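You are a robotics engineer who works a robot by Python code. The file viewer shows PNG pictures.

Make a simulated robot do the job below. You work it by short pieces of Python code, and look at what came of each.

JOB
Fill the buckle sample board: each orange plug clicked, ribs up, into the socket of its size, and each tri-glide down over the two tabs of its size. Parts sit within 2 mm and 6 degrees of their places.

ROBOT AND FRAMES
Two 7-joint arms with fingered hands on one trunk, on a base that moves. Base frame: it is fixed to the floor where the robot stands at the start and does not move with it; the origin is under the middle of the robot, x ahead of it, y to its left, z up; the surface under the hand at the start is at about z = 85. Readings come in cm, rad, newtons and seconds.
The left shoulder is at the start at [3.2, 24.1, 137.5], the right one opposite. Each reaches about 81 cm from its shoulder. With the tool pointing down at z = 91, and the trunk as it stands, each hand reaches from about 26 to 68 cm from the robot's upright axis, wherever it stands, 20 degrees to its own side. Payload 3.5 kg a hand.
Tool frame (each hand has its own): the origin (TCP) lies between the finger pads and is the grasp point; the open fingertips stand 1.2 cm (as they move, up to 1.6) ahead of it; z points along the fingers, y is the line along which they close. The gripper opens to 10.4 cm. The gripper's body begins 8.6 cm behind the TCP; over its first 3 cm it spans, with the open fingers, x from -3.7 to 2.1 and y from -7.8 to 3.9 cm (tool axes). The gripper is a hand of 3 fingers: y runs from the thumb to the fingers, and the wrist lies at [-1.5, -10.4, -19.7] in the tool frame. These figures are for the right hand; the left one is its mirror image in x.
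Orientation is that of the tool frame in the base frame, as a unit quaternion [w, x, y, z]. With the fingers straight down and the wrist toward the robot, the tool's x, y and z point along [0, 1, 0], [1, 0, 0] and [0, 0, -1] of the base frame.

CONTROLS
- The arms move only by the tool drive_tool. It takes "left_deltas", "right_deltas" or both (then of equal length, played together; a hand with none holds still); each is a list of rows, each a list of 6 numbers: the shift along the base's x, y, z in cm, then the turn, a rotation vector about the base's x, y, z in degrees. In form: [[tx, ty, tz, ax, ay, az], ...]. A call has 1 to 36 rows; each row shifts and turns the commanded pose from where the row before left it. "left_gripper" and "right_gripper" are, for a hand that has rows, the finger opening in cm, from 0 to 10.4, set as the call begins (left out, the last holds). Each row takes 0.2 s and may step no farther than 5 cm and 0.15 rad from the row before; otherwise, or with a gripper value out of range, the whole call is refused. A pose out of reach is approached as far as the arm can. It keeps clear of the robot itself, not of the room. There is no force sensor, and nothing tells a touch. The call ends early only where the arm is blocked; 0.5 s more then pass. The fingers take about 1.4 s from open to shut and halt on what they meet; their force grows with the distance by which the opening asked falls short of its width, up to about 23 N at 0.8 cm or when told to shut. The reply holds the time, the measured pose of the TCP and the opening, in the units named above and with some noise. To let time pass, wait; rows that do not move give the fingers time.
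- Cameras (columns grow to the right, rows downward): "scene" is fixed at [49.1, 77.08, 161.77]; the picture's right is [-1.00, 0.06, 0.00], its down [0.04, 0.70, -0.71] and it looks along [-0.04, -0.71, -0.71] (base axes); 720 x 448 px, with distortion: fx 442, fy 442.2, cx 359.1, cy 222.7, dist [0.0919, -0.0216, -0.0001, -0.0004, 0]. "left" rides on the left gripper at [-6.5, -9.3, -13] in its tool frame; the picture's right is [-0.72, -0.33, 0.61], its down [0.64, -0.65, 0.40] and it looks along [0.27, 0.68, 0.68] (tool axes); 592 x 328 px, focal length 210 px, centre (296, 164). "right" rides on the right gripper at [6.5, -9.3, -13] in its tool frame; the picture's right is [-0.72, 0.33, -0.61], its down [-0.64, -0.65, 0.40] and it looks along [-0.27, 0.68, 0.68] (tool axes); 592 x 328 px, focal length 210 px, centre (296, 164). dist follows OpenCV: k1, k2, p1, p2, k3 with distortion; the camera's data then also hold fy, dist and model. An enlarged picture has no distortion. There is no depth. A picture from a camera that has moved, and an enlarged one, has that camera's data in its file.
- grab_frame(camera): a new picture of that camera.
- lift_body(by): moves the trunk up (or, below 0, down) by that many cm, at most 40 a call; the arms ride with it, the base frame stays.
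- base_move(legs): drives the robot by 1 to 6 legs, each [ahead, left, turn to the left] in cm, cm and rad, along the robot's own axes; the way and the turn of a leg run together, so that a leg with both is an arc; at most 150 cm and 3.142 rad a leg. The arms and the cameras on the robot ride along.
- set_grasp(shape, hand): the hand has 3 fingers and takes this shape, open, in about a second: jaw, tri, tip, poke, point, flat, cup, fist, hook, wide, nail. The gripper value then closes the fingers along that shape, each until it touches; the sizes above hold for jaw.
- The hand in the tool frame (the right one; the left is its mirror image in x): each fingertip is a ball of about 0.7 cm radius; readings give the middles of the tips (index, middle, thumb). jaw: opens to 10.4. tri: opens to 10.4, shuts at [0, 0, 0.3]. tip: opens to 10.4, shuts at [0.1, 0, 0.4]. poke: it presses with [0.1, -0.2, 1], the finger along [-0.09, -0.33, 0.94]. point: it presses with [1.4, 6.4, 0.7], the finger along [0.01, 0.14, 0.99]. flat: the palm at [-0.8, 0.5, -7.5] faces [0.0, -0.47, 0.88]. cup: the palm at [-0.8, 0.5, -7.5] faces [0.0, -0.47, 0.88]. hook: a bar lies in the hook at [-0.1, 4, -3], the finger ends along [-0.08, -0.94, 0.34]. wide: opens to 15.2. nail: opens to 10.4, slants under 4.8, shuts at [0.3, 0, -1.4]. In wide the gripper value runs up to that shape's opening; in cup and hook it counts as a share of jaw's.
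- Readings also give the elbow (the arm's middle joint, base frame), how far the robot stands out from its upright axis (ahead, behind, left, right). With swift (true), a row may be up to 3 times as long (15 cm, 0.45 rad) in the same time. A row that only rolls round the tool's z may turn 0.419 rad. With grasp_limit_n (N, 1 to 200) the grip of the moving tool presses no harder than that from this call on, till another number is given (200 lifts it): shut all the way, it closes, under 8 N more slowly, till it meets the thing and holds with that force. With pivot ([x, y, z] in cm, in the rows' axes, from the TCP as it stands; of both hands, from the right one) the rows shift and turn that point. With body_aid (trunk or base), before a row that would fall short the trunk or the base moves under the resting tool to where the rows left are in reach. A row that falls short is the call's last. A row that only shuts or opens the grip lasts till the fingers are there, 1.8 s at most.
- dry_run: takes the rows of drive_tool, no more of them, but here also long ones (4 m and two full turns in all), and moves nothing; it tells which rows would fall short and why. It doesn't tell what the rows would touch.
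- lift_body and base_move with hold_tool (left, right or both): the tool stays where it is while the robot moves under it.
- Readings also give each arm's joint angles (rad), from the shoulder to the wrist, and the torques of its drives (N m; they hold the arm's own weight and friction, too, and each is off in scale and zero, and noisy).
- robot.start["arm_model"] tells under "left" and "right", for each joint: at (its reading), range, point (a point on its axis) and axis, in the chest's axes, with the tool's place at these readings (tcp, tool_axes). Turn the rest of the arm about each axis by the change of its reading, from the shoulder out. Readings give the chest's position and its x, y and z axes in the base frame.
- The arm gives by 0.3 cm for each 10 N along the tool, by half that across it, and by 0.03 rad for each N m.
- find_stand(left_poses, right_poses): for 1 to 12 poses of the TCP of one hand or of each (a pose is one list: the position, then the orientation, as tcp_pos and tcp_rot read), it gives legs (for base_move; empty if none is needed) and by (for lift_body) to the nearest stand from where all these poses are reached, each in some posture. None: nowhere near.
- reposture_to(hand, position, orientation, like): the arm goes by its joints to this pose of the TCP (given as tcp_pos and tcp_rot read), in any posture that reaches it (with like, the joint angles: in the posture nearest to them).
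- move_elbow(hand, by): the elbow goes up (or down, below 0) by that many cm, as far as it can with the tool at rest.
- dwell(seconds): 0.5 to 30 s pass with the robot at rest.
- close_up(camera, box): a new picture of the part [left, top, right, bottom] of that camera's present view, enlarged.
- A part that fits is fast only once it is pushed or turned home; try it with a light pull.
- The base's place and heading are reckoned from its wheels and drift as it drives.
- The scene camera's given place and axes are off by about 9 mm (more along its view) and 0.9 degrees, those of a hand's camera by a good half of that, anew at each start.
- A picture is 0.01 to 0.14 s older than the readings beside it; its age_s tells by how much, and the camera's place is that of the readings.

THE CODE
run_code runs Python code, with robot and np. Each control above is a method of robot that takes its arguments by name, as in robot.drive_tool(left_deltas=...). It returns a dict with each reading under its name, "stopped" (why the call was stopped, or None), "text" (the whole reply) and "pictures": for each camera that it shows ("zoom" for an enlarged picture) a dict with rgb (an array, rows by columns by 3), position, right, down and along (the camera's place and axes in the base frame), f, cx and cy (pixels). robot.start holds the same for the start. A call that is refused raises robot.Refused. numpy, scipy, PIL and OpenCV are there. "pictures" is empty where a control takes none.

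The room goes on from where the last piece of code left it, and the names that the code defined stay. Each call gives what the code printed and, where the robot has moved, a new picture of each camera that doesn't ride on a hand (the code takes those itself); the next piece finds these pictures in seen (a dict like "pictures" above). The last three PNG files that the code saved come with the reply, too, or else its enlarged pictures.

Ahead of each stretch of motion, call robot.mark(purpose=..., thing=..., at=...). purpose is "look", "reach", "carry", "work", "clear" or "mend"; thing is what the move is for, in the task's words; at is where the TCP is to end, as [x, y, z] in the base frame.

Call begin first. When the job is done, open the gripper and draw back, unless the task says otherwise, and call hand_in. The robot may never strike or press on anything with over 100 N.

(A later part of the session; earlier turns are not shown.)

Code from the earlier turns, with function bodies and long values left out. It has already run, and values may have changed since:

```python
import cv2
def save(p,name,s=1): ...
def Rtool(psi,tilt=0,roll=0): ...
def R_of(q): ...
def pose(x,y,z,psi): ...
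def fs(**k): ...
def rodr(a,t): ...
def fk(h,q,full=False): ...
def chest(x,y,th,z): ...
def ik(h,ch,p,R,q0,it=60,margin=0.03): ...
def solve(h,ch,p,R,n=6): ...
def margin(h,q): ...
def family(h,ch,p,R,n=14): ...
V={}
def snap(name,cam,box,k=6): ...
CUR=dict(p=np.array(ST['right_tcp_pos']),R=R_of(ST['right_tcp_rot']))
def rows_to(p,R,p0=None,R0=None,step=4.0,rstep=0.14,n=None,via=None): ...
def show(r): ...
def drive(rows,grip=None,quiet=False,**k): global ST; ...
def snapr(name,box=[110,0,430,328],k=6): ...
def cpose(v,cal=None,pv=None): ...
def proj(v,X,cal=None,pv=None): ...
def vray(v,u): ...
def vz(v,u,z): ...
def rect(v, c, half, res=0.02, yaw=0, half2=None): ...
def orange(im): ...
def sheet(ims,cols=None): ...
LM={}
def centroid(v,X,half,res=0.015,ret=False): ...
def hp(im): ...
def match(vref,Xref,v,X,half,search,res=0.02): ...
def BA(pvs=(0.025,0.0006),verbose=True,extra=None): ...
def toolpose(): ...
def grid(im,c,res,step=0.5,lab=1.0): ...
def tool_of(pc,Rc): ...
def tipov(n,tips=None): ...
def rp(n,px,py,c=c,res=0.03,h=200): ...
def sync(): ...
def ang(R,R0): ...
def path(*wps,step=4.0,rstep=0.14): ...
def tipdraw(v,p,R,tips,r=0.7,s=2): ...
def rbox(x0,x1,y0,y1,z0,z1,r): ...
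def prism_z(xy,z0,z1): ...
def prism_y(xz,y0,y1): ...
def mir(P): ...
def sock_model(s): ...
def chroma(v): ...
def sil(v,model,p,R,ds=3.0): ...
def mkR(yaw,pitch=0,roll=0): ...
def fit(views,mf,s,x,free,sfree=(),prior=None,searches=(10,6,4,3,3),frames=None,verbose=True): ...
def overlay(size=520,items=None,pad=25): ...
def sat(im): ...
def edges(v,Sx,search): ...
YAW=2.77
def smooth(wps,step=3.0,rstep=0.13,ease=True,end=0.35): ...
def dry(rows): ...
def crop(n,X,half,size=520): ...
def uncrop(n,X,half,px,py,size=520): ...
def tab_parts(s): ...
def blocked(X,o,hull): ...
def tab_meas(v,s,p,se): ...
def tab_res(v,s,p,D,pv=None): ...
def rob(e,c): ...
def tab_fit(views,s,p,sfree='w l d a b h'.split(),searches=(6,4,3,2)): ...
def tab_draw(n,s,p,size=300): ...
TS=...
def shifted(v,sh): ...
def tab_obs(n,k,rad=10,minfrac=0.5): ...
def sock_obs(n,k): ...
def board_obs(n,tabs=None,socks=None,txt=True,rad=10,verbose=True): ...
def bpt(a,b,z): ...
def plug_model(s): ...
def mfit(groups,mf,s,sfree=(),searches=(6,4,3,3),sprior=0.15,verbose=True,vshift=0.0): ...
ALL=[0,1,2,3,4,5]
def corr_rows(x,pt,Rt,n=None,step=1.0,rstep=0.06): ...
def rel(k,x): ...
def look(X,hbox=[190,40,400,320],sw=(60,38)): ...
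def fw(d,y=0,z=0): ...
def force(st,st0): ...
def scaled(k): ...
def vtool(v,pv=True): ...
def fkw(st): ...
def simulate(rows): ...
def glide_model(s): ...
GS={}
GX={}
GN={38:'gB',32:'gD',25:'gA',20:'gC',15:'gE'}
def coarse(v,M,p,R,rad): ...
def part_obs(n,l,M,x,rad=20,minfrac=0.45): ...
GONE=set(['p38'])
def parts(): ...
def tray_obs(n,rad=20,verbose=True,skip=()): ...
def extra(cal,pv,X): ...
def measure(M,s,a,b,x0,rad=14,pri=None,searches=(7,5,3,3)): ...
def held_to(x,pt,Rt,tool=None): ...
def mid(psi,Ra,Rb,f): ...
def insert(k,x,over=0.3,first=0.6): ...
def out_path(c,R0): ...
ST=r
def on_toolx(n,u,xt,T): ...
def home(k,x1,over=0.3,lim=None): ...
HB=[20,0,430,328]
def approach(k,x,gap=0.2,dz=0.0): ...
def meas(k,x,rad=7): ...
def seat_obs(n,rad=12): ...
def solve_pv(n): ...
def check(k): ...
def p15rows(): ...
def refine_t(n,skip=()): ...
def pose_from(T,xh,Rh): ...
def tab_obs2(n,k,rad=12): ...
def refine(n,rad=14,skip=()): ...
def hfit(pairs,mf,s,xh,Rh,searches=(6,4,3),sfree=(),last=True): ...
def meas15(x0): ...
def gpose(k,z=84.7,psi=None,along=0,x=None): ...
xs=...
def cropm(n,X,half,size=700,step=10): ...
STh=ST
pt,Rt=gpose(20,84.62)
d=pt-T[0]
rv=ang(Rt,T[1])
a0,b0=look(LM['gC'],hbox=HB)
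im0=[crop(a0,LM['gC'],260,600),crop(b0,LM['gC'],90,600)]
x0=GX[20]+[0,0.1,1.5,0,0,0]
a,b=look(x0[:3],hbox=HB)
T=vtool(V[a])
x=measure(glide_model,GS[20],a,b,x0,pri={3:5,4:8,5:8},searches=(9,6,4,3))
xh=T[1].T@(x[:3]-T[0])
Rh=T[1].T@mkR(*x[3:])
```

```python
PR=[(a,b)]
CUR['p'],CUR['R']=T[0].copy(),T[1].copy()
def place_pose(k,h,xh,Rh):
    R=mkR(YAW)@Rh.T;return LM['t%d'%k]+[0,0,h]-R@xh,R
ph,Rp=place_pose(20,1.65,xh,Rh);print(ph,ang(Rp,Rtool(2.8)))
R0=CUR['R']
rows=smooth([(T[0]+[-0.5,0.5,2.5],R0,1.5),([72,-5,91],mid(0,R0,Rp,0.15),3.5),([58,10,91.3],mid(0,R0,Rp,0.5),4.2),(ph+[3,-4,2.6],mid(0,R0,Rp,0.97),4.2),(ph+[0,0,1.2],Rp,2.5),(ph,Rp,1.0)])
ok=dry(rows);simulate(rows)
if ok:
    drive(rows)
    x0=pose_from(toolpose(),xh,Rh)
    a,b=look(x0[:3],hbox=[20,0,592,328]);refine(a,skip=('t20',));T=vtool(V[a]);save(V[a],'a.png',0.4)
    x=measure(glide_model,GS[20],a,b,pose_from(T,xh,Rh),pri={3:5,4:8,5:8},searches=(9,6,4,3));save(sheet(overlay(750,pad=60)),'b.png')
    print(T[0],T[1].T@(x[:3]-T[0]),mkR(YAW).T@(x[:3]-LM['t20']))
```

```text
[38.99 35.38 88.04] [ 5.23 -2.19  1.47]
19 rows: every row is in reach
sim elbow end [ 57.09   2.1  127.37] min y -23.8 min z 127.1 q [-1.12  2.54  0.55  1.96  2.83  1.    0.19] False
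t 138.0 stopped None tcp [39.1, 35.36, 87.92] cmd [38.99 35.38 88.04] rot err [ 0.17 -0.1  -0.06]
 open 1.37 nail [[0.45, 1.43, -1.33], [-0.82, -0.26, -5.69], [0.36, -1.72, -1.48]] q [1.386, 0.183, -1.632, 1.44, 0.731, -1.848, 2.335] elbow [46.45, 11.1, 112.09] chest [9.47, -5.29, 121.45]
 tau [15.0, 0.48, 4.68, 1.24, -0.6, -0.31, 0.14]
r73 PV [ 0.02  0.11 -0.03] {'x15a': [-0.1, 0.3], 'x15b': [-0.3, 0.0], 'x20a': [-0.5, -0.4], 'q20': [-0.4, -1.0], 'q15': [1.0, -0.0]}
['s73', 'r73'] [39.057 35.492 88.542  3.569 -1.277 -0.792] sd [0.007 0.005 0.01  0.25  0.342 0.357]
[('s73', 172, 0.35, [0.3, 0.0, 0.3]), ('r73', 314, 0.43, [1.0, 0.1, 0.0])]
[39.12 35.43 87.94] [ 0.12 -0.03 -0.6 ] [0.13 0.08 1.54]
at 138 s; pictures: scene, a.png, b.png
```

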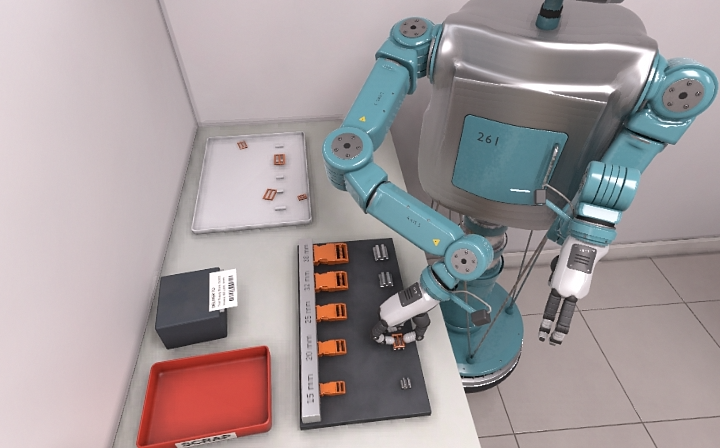

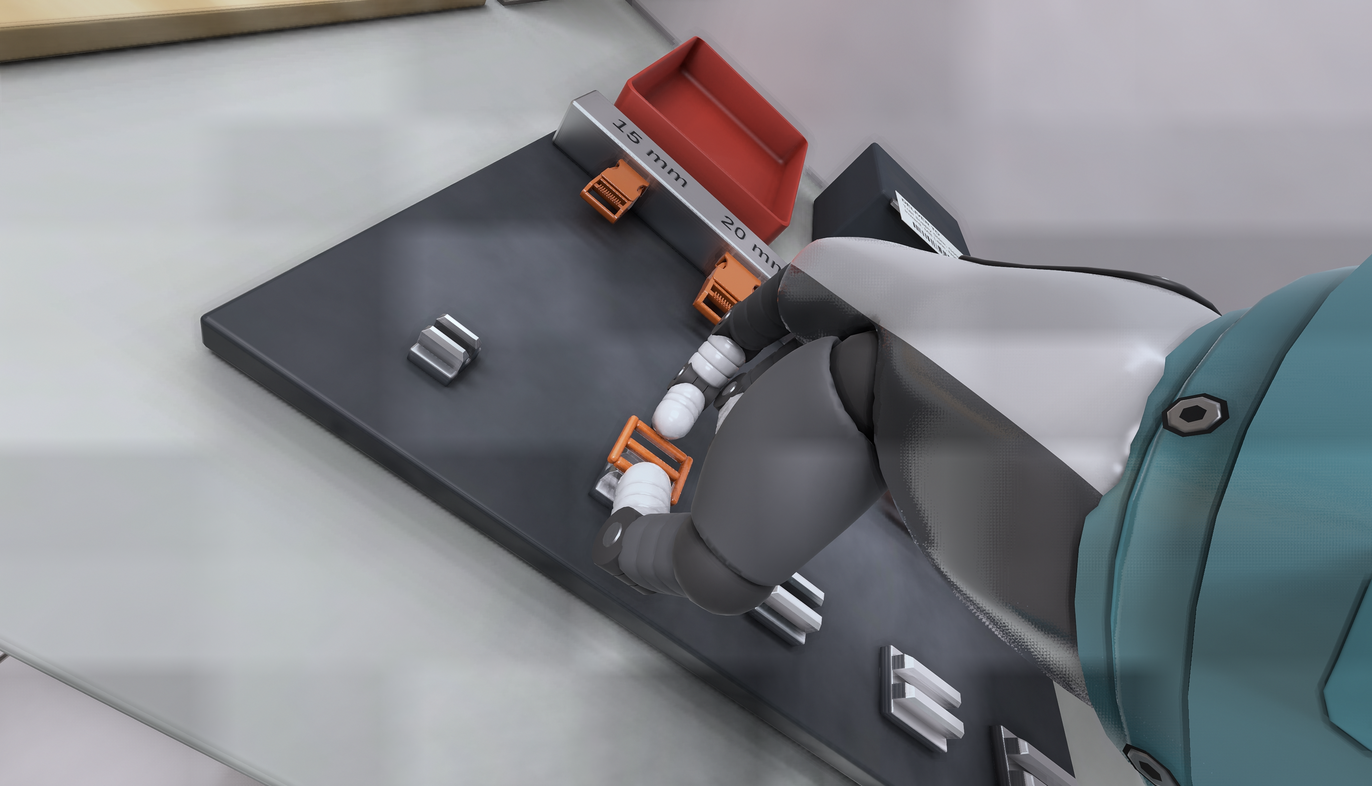

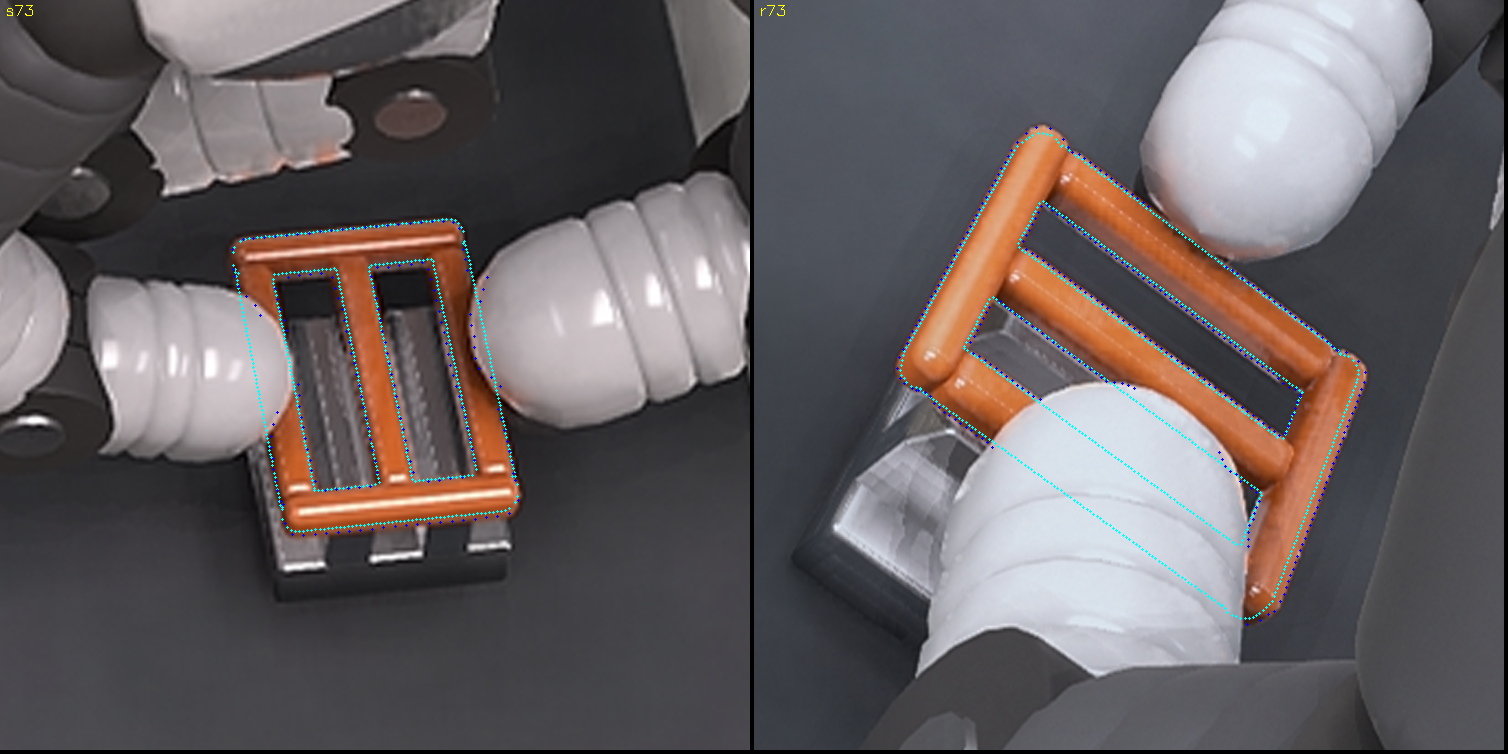

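```python
def gmeas(k,tag=True):
    global a,b,T,x,xh,Rh
    x0=pose_from(toolpose(),xh,Rh)
    a,b=look(x0[:3],hbox=HB);refine(a,skip=['t%d'%k]+['t%d'%j for j in DONE]);T=vtool(V[a])
    x=measure(glide_model,GS[k],a,b,pose_from(T,xh,Rh),pri={3:5,4:8,5:8},searches=(9,6,4,3))
    xh=T[1].T@(x[:3]-T[0]);Rh=T[1].T@mkR(*x[3:])
    print('tool',T[0],'seat',np.round(xh,3),'REL',np.round(mkR(YAW).T@(x[:3]-LM['t%d'%k]),3),np.round(x[3:]-[YAW,0,0],2))
    save(sheet(overlay(700,pad=60)),'b.png');save(sheet([tab_draw(n,TS[k],LM['t%d'%k],600) for n in (b,a)]),'c.png')
DONE=[]
xh=T[1].T@(x[:3]-T[0]);Rh=T[1].T@mkR(*x[3:])
rows=corr_rows(x,LM['t20']+[0,0,1.15],mkR(YAW),n=1);print(rows)
drive(rows);STh=ST;gmeas(20)
```

```text
[[-0.1428333984814003, -0.07834469619642448, -0.38848793813654936, 0.720111588231781, 1.3192851389686544, -0.790153686894153]]
t 138.4 stopped None tcp [38.87, 35.19, 87.47] cmd [38.85 35.3  87.65] rot err [-0.07 -0.56 -0.11]
 open 1.37 nail [[0.45, 1.43, -1.33], [-0.82, -0.26, -5.69], [0.36, -1.72, -1.48]] q [1.374, 0.19, -1.623, 1.447, 0.73, -1.845, 2.358] elbow [46.87, 10.9, 111.74] chest [9.46, -5.28, 121.45]
 tau [14.96, 0.45, 4.97, 1.23, -0.48, -0.33, 0.12]
r74 PV [0.07 0.03 0.03] {'x15a': [0.1, 0.4], 'x15b': [-0.0, 0.1], 'x20a': [-0.2, -0.3], 'x20b': [-0.3, -0.6], 'q20': [0.1, -0.6], 'q15': [1.4, 0.3]}
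['s74', 'r74'] [38.913 35.325 88.221  2.47  -0.332 -0.371] sd [0.007 0.005 0.01  0.243 0.353 0.336]
[('s74', 170, 0.31, [0.3, -0.0, 0.2]), ('r74', 316, 0.46, [1.1, 0.1, 0.0])]
tool [38.97 35.28 87.61] seat [ 0.12 -0.03 -0.61] REL [-0.02 -0.08  1.22] [-0.3  -0.33 -0.37]
at 138 s; pictures: scene, b.png, c.png
```

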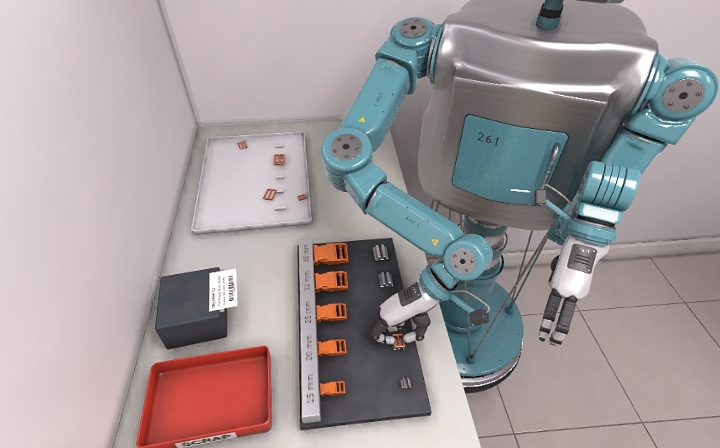

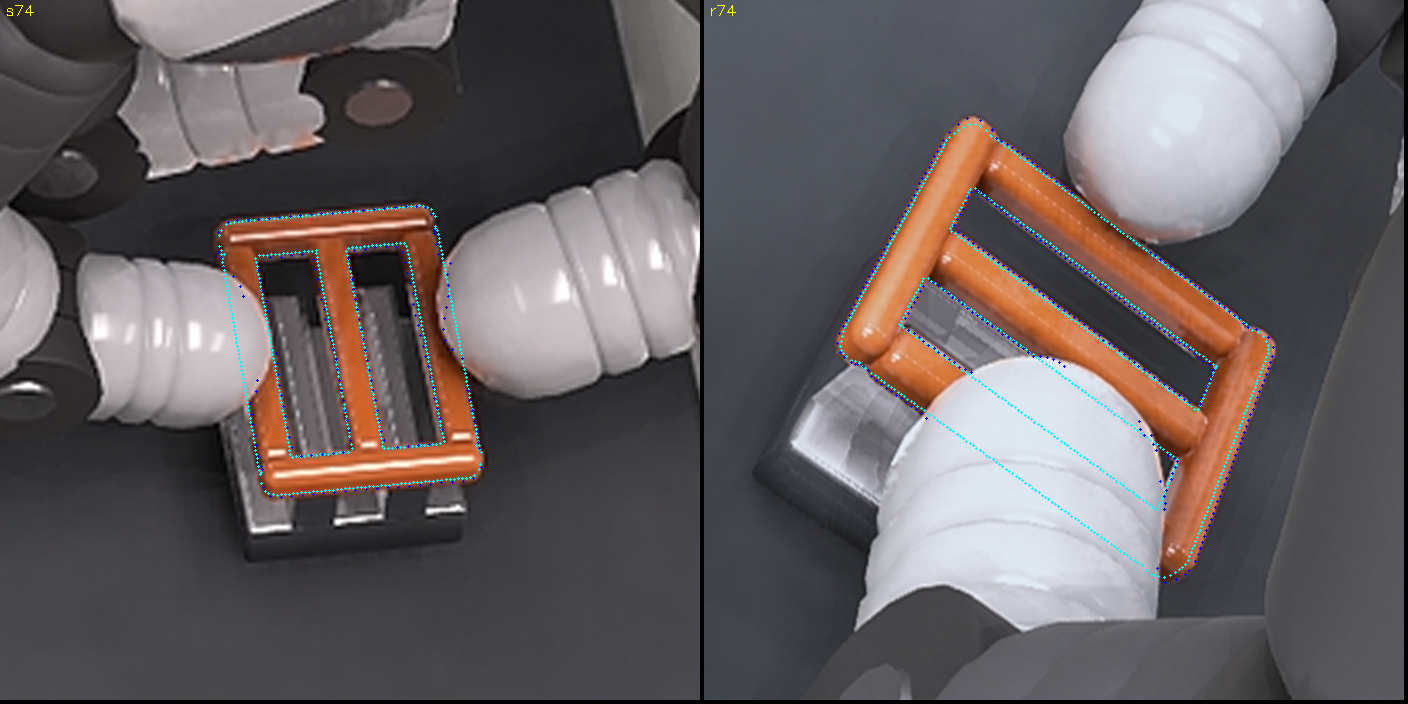

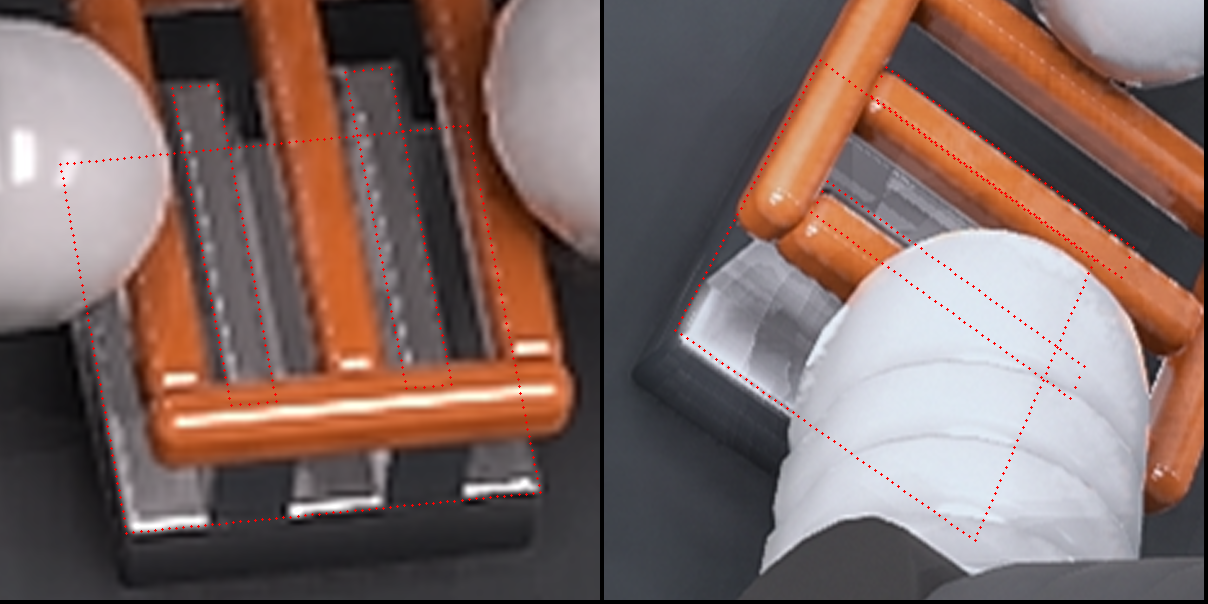

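```python
drive([fw(0.02,0.08,-0.25),fw(0,0,-0.3),fw(0,0,-0.35)]);print(force(ST,STh));gmeas(20)
```

```text
t 139.3 stopped None tcp [38.74, 35.33, 86.74] cmd [38.86 35.38 86.75] rot err [-0.23 -0.55 -0.27]
 open 1.4 nail [[0.45, 1.43, -1.33], [-0.82, -0.26, -5.69], [0.27, -1.63, -1.5]] q [1.36, 0.18, -1.628, 1.422, 0.717, -1.831, 2.358] elbow [46.68, 11.15, 111.24] chest [9.46, -5.32, 121.46]
 tau [14.23, -1.24, 4.59, 1.82, -0.34, 0.26, 0.08]
[-2.07  1.36 -1.81]
r75 PV [0.07 0.   0.13] {'x15a': [-0.2, 0.1], 'x15b': [-0.1, -0.1], 'x20a': [0.1, -0.3], 'x20b': [0.1, -0.5], 'q20': [0.5, -0.1], 'q15': [1.3, 0.3]}
['s75', 'r75'] [38.9   35.525 87.724  2.378 -0.795 -5.766] sd [0.008 0.006 0.012 0.338 0.709 0.649]
[('s75', 126, 0.4, [-0.2, -0.0, 0.1]), ('r75', 195, 0.96, [0.0, 0.0, 0.0])]
tool [38.91 35.43 86.76] seat [ 0.2   0.02 -0.95] REL [-0.03  0.12  0.72] [-0.39 -0.8  -5.77]
at 139 s; pictures: scene, b.png, c.png
```

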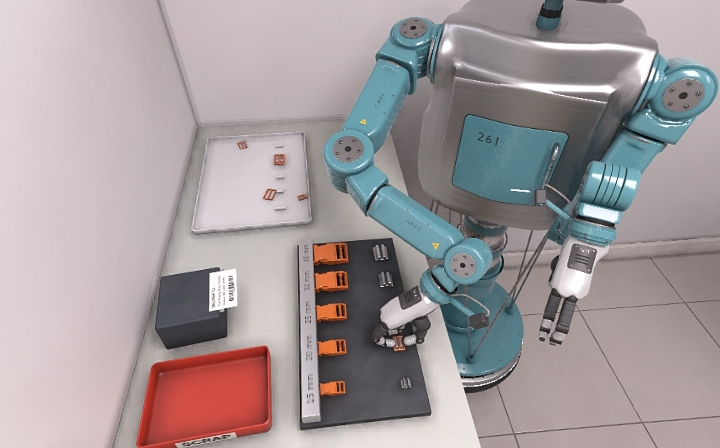

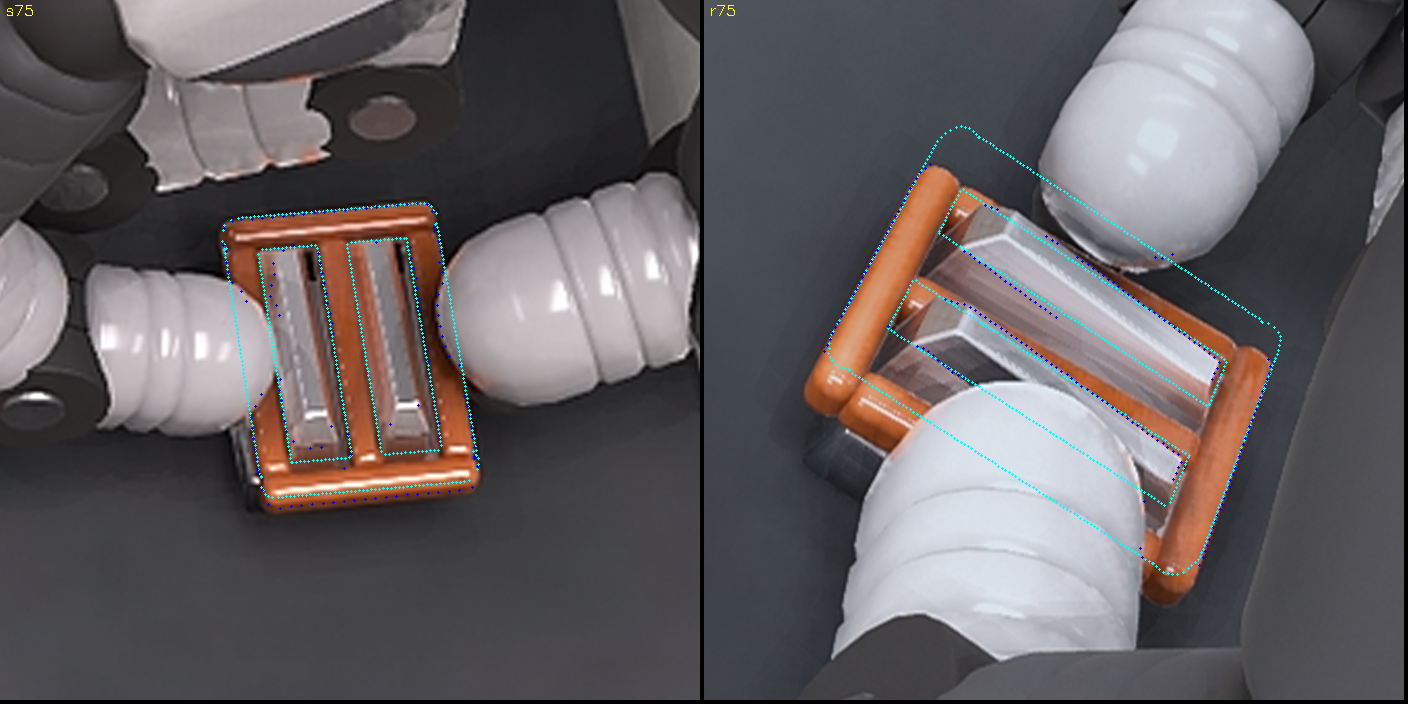

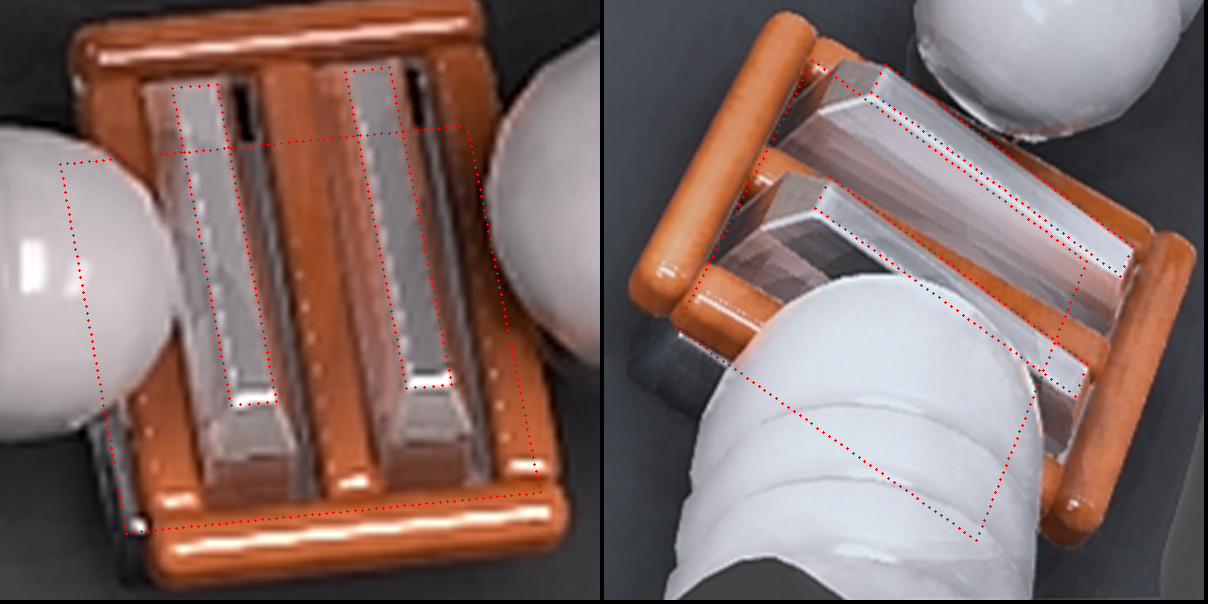

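```python
robot.mark(purpose='clear',thing='20 mm tri-glide',at=[float(a) for a in CUR['p']+[0,0,3]])
drive([[0,0,-0.08,0,0,0],[0]*6,[0]*6],grip=3.7)
def seated(k,views,h=0.17):
    ims=[];M=glide_model(GS[k])
    for n in views:
        v=V[n];p=LM['t%d'%k]+[0,0,h];R=mkR(YAW);Q=proj(v,np.vstack([a for a,_ in M])@R.T+p);c=(Q.min(0)+Q.max(0))/2;size=700;s=size/((Q.max(0)-Q.min(0)).max()*1.5)
        im=cv2.warpAffine(v['rgb'],np.array([[s,0,size/2-s*c[0]],[0,s,size/2-s*c[1]]]),(size,size),flags=cv2.INTER_CUBIC)
        for u in sil(v,M,p,R,ds=7/s)[:,4:6]: cv2.circle(im,tuple(((u-c)*s+size/2).round().astype(int)),1,(0,255,255),-1)
        ims.append(im)
    return sheet(ims)
a,b=look(LM['t20'],hbox=HB);refine(a,skip=['t20']);save(seated(20,[b,a]),'b.png')
```

```text
t 141.1 stopped None tcp [38.75, 35.46, 86.74] cmd [38.86 35.38 86.67] rot err [-0.08 -0.39 -0.18]
 open 3.69 nail [[0.07, 2.62, -1.36], [-0.9, -0.43, -4.67], [0.08, -2.59, -1.53]] q [1.358, 0.178, -1.63, 1.419, 0.716, -1.827, 2.356] elbow [46.36, 10.91, 110.97] chest [9.45, -5.28, 121.45]
 tau [15.08, 0.21, 4.52, 1.1, -0.52, -0.38, 0.08]
r76 PV [0.02 0.11 0.05] {'x15a': [-0.0, -0.3], 'x15b': [-0.1, -0.2], 'x20a': [-0.1, 0.1], 'x20b': [-0.1, 0.2], 'q20': [-0.4, -0.2], 'q15': [0.6, -0.7]}
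at 141 s; pictures: scene, b.png
```

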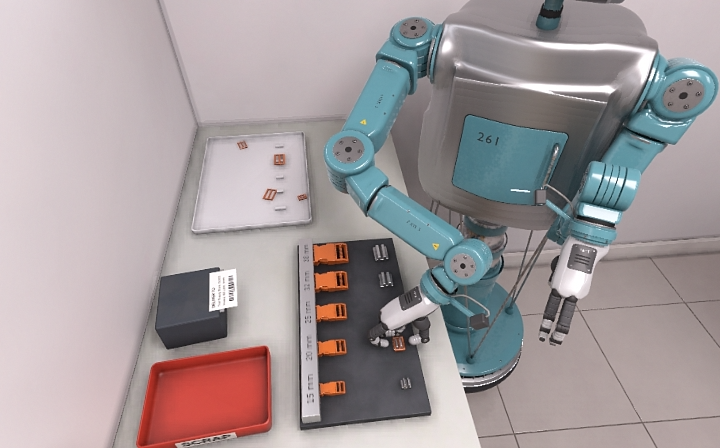

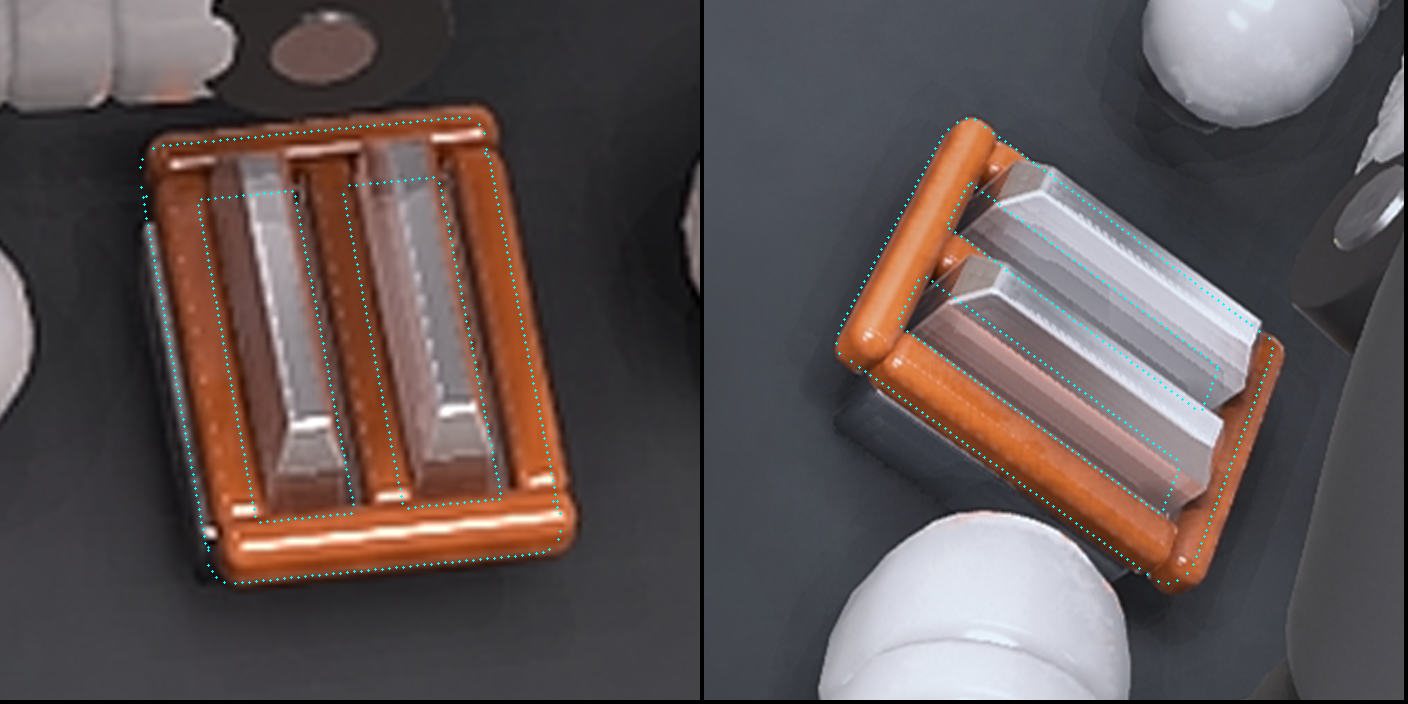

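```python
def tabmask(n,k):
    v=V[n];s=TS[k];m=np.zeros(v['rgb'].shape[:2],np.uint8)
    for sg in(-1,1):
        P=np.array([[sg*s['d']+i*(s['a']/2+e),j*(s['b']/2+e),z] for i in(-1,1) for j in(-1,1) for e,z in((0,s['h']),(0.13,s['h']-0.25),(0.13,0))])
        U=proj(v,P@mkR(YAW).T+LM['t%d'%k]);cv2.fillConvexPoly(m,cv2.convexHull(U.round().astype(np.int32)),1)
    r=3 if v['cam']=='scene' else 7;v['mask']=cv2.dilate(m,np.ones((2*r+1,2*r+1),np.uint8))
def seatfit(k,views,h=0.17,searches=(7,5,3,3)):
    for n in views: tabmask(n,k)
    xs,_=mfit([[list(views),np.r_[LM['t%d'%k]+[0,0,h],YAW,0,0],ALL,{0:.1,1:.1,2:.3,3:3,4:5,5:5}]],glide_model,GS[k],searches=searches,vshift=0.2)
    x=xs[0];print('REL',np.round(mkR(YAW).T@(x[:3]-LM['t%d'%k]),3),np.round(x[3:]-[YAW,0,0],2));return x
GF={};GF[20]=seatfit(20,[b,a]);save(sheet(overlay(600,pad=40)),'b.png');DONE.append(20)
v=snap('sT2','scene',[190,120,330,240])
c=np.array([62,-9,85.3]);im1=grid(rect(v,c,8,0.02,0,7),c,0.02,1,2)
c=np.array([75,-32,85.3]);im2=grid(rect(v,c,7,0.02,0,7),c,0.02,1,2)
save(sheet([im1,im2]),'c.png')
```

```text
['s76', 'r76'] [38.867 35.379 87.243  2.78  -0.11  -0.732] sd [0.008 0.006 0.013 0.321 0.87  0.493]
[('s76', 90, 0.22, [-0.0, 0.0, 0.2]), ('r76', 148, 0.38, [1.3, 0.1, 0.0])]
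REL [-0.06 -0.03  0.24] [ 0.01 -0.11 -0.73]
at 141 s; pictures: b.png, c.png
```

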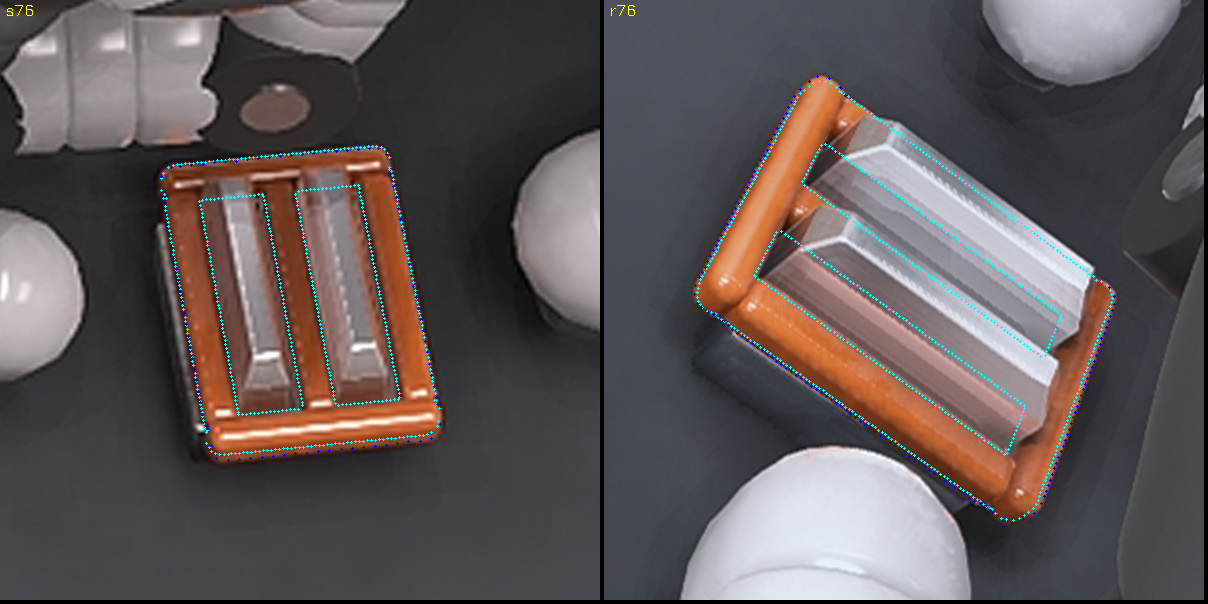

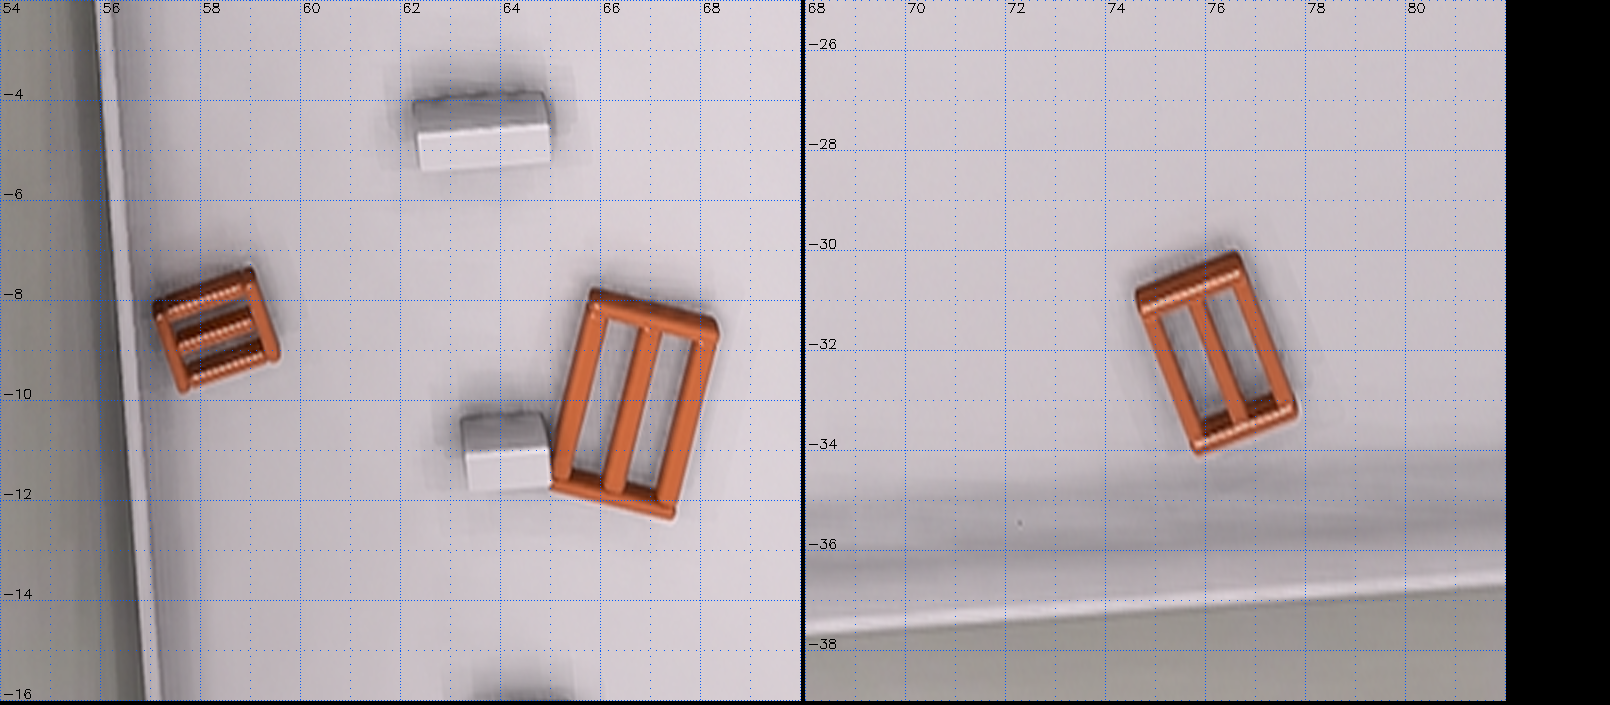

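```python
def go_pick(k,wps,pg,Rg,grip=None,nclear=2,prev=None):
    global a,b,T,xs
    rows=smooth(wps+[(pg+[0,0,2],Rg,4.0),(pg,Rg,1.5)]);ok=dry(rows);simulate(rows)
    return rows,ok
def hover_meas(k):
    global a,b,T,xs,STh
    STh=ST;a,b=look(LM[GN[k]],hbox=HB);refine_t(a);T=vtool(V[a])
    xs,_=mfit([[[b,a],np.r_[LM[GN[k]],GX[k][3:]],[0,1,2,3],{2:0.05}]],glide_model,GS[k],searches=(10,6,4,3),vshift=0.2);save(sheet(overlay(700,pad=110)),'b.png')
    print('tool',T[0],'LM',LM[GN[k]])
CUR['p'],CUR['R']=vtool(V[a]);p0,R0=CUR['p'].copy(),CUR['R'].copy()
pg,Rg=gpose(32,86.8,along=0.3)
rows,ok=go_pick(32,[(p0+[0,0,1.6],R0,1.6),(p0+[2,-2,4.5],R0,3.5),([54,17,91.3],mid(0,R0,Rg,0.4),4.8),([64,-2,90.5],mid(0,R0,Rg,0.85),4.8)],pg,Rg)
if ok:
    drive(rows[:2],quiet=True)
    robot.mark(purpose='reach',thing='32 mm tri-glide',at=[float(a) for a in pg])
    drive(rows[2:]);hover_meas(32);print(pg)
```

```text
15 rows: every row is in reach
sim elbow end [ 56.73 -31.17 123.3 ] min y -31.9 min z 111.9 q [ 1.2   1.85 -1.81  2.31  0.52 -1.3   2.23] True
t 145.1 stopped None tcp [66.58, -9.96, 86.61] cmd [66.7  -9.83 86.8 ] rot err [ 0.2   0.3  -0.01]
 open 3.69 nail [[0.07, 2.62, -1.36], [-0.9, -0.43, -4.67], [0.08, -2.59, -1.53]] q [1.347, 1.866, -1.936, 2.311, 0.515, -1.312, 2.189] elbow [55.94, -31.62, 122.21] chest [9.5, -5.27, 121.5]
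 tau [1.77, 4.3, 3.49, 0.99, -0.56, -0.39, 0.14]
r77 res {'gB': [-0.3, 0.6], 'gD': [0.2, -0.7]} PV [0.04 0.03 0.  ]
['s77', 'r77'] [ 66.616  -9.925  85.45  -14.119   0.      0.   ] sd [0.009 0.01  0.016 0.12 ]
[('s77', 150, 0.19, [-0.3, 0.1, 0.1]), ('r77', 463, 0.29, [0.2, 0.0, -0.0])]
tool [66.75 -9.87 86.52] LM [66.63 -9.93 85.45]
[66.7  -9.83 86.8 ]
at 145 s; pictures: scene, b.png
```

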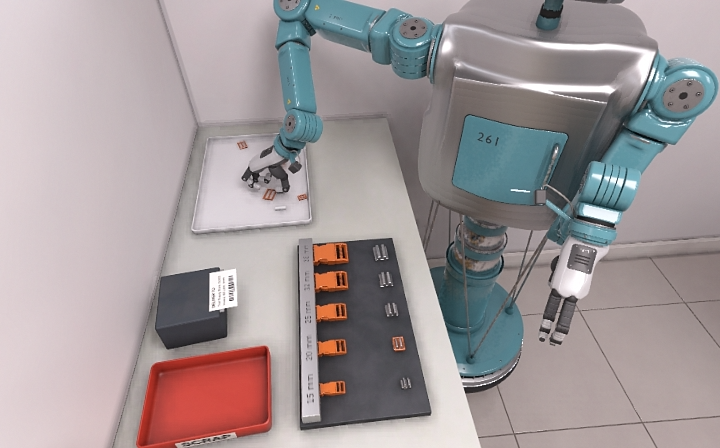

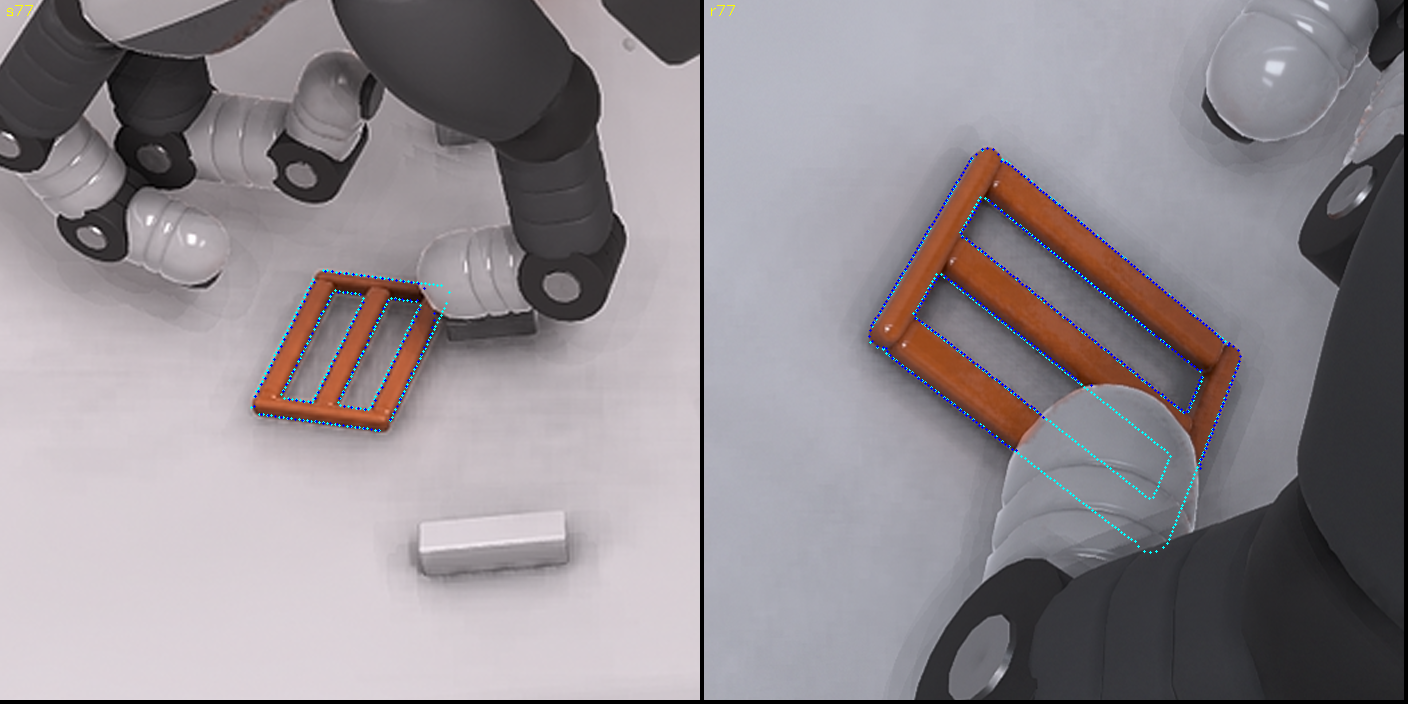

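```python
def descend(k,z=84.64,**kw):
    global a,b,T
    LM[GN[k]]=xs[0][:3].copy();GX[k]=xs[0].copy()
    pt,Rt=gpose(k,z,**kw);d=pt-T[0];rv=ang(Rt,T[1]);print(d,rv)
    robot.mark(purpose='reach',thing='%d mm tri-glide'%k,at=[float(a) for a in pt])
    drive([list(np.r_[d[:2],d[2]*0.5,rv]),[0,0,d[2]*0.32,0,0,0],[0,0,d[2]*0.18,0,0,0]])
    a,b=look(LM[GN[k]],hbox=HB);refine_t(a);T=vtool(V[a]);print(T[0],pt,ang(T[1],Rt),force(ST,STh))
    save(sheet([crop(a,LM[GN[k]],300,750),crop(b,LM[GN[k]],110,750)]),'b.png')
descend(32,along=0.38)
```

```text
[-0.03  0.11 -1.88] [-0.32 -0.25 -0.08]
t 146.2 stopped None tcp [66.43, -9.73, 84.7] cmd [66.67 -9.72 84.92] rot err [ 0.18  0.43 -0.01]
 open 3.69 nail [[0.07, 2.62, -1.36], [-0.9, -0.43, -4.67], [0.08, -2.59, -1.53]] q [1.326, 1.806, -1.976, 2.271, 0.482, -1.3, 2.248] elbow [57.03, -30.63, 121.66] chest [9.49, -5.27, 121.5]
 tau [1.65, 5.47, 2.9, 1.12, -0.41, -0.29, 0.11]
r78 res {'gB': [-0.4, 0.2], 'gD': [0.0, -0.4]} PV [ 0.04  0.06 -0.04]
[66.71 -9.7  84.71] [66.71 -9.75 84.64] [-0.19  0.2   0.03] [-0.55 -0.51 -0.52]
at 146 s; pictures: scene, b.png
```

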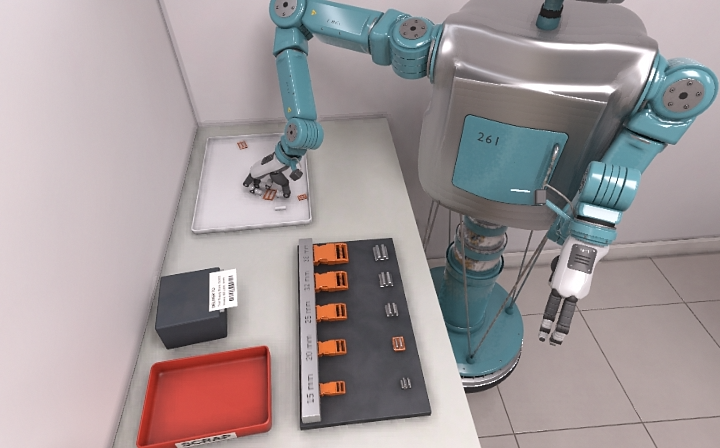

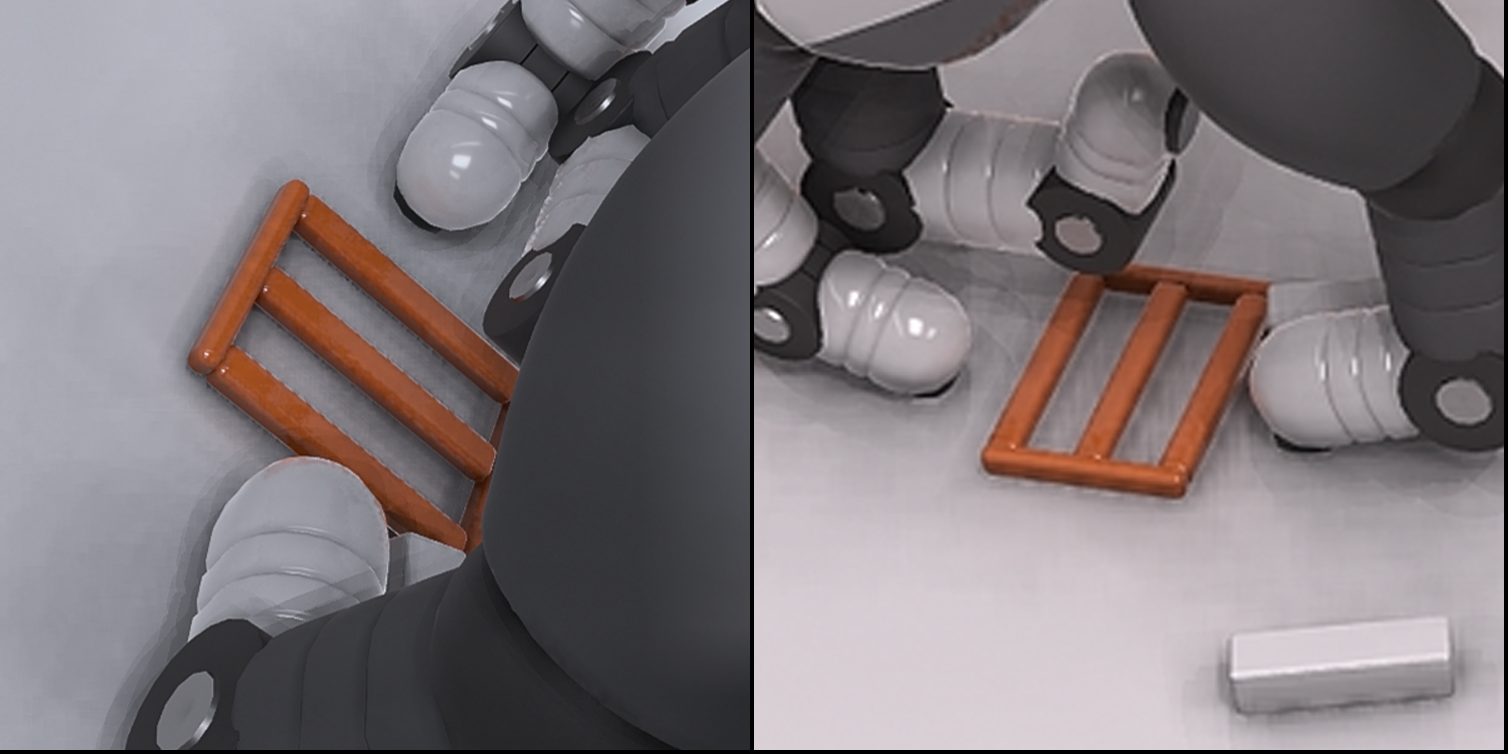

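```python
def shut(k,dz=-0.06):
    drive(([[0,0,dz,0,0,0]] if dz else [])+[[0]*6],grip=0,grasp_limit_n=5)
    a0,b0=look(LM[GN[k]],hbox=HB);refine_t(a0,skip=(GN[k],));print(vtool(V[a0])[0])
    save(sheet([crop(a0,LM[GN[k]],280,700),crop(b0,LM[GN[k]],100,700)]),'b.png')
shut(32)
```

```text
t 147.9 stopped None tcp [66.39, -9.76, 84.72] cmd [66.67 -9.72 84.86] rot err [ 0.11  0.52 -0.01]
 open 2.04 nail [[0.3, 1.71, -1.34], [-0.88, -0.38, -5.43], [0.22, -2.02, -1.56]] q [1.326, 1.808, -1.976, 2.272, 0.482, -1.3, 2.246] elbow [57.17, -30.73, 121.63] chest [9.5, -5.27, 121.5]
 tau [2.38, 5.38, 3.47, 1.28, -0.39, -0.38, 0.07]
r79 res {'gB': [-0.3, -0.1]} PV [ 0.03  0.04 -0.05]
[66.66 -9.75 84.72]
at 148 s; pictures: scene, b.png
```

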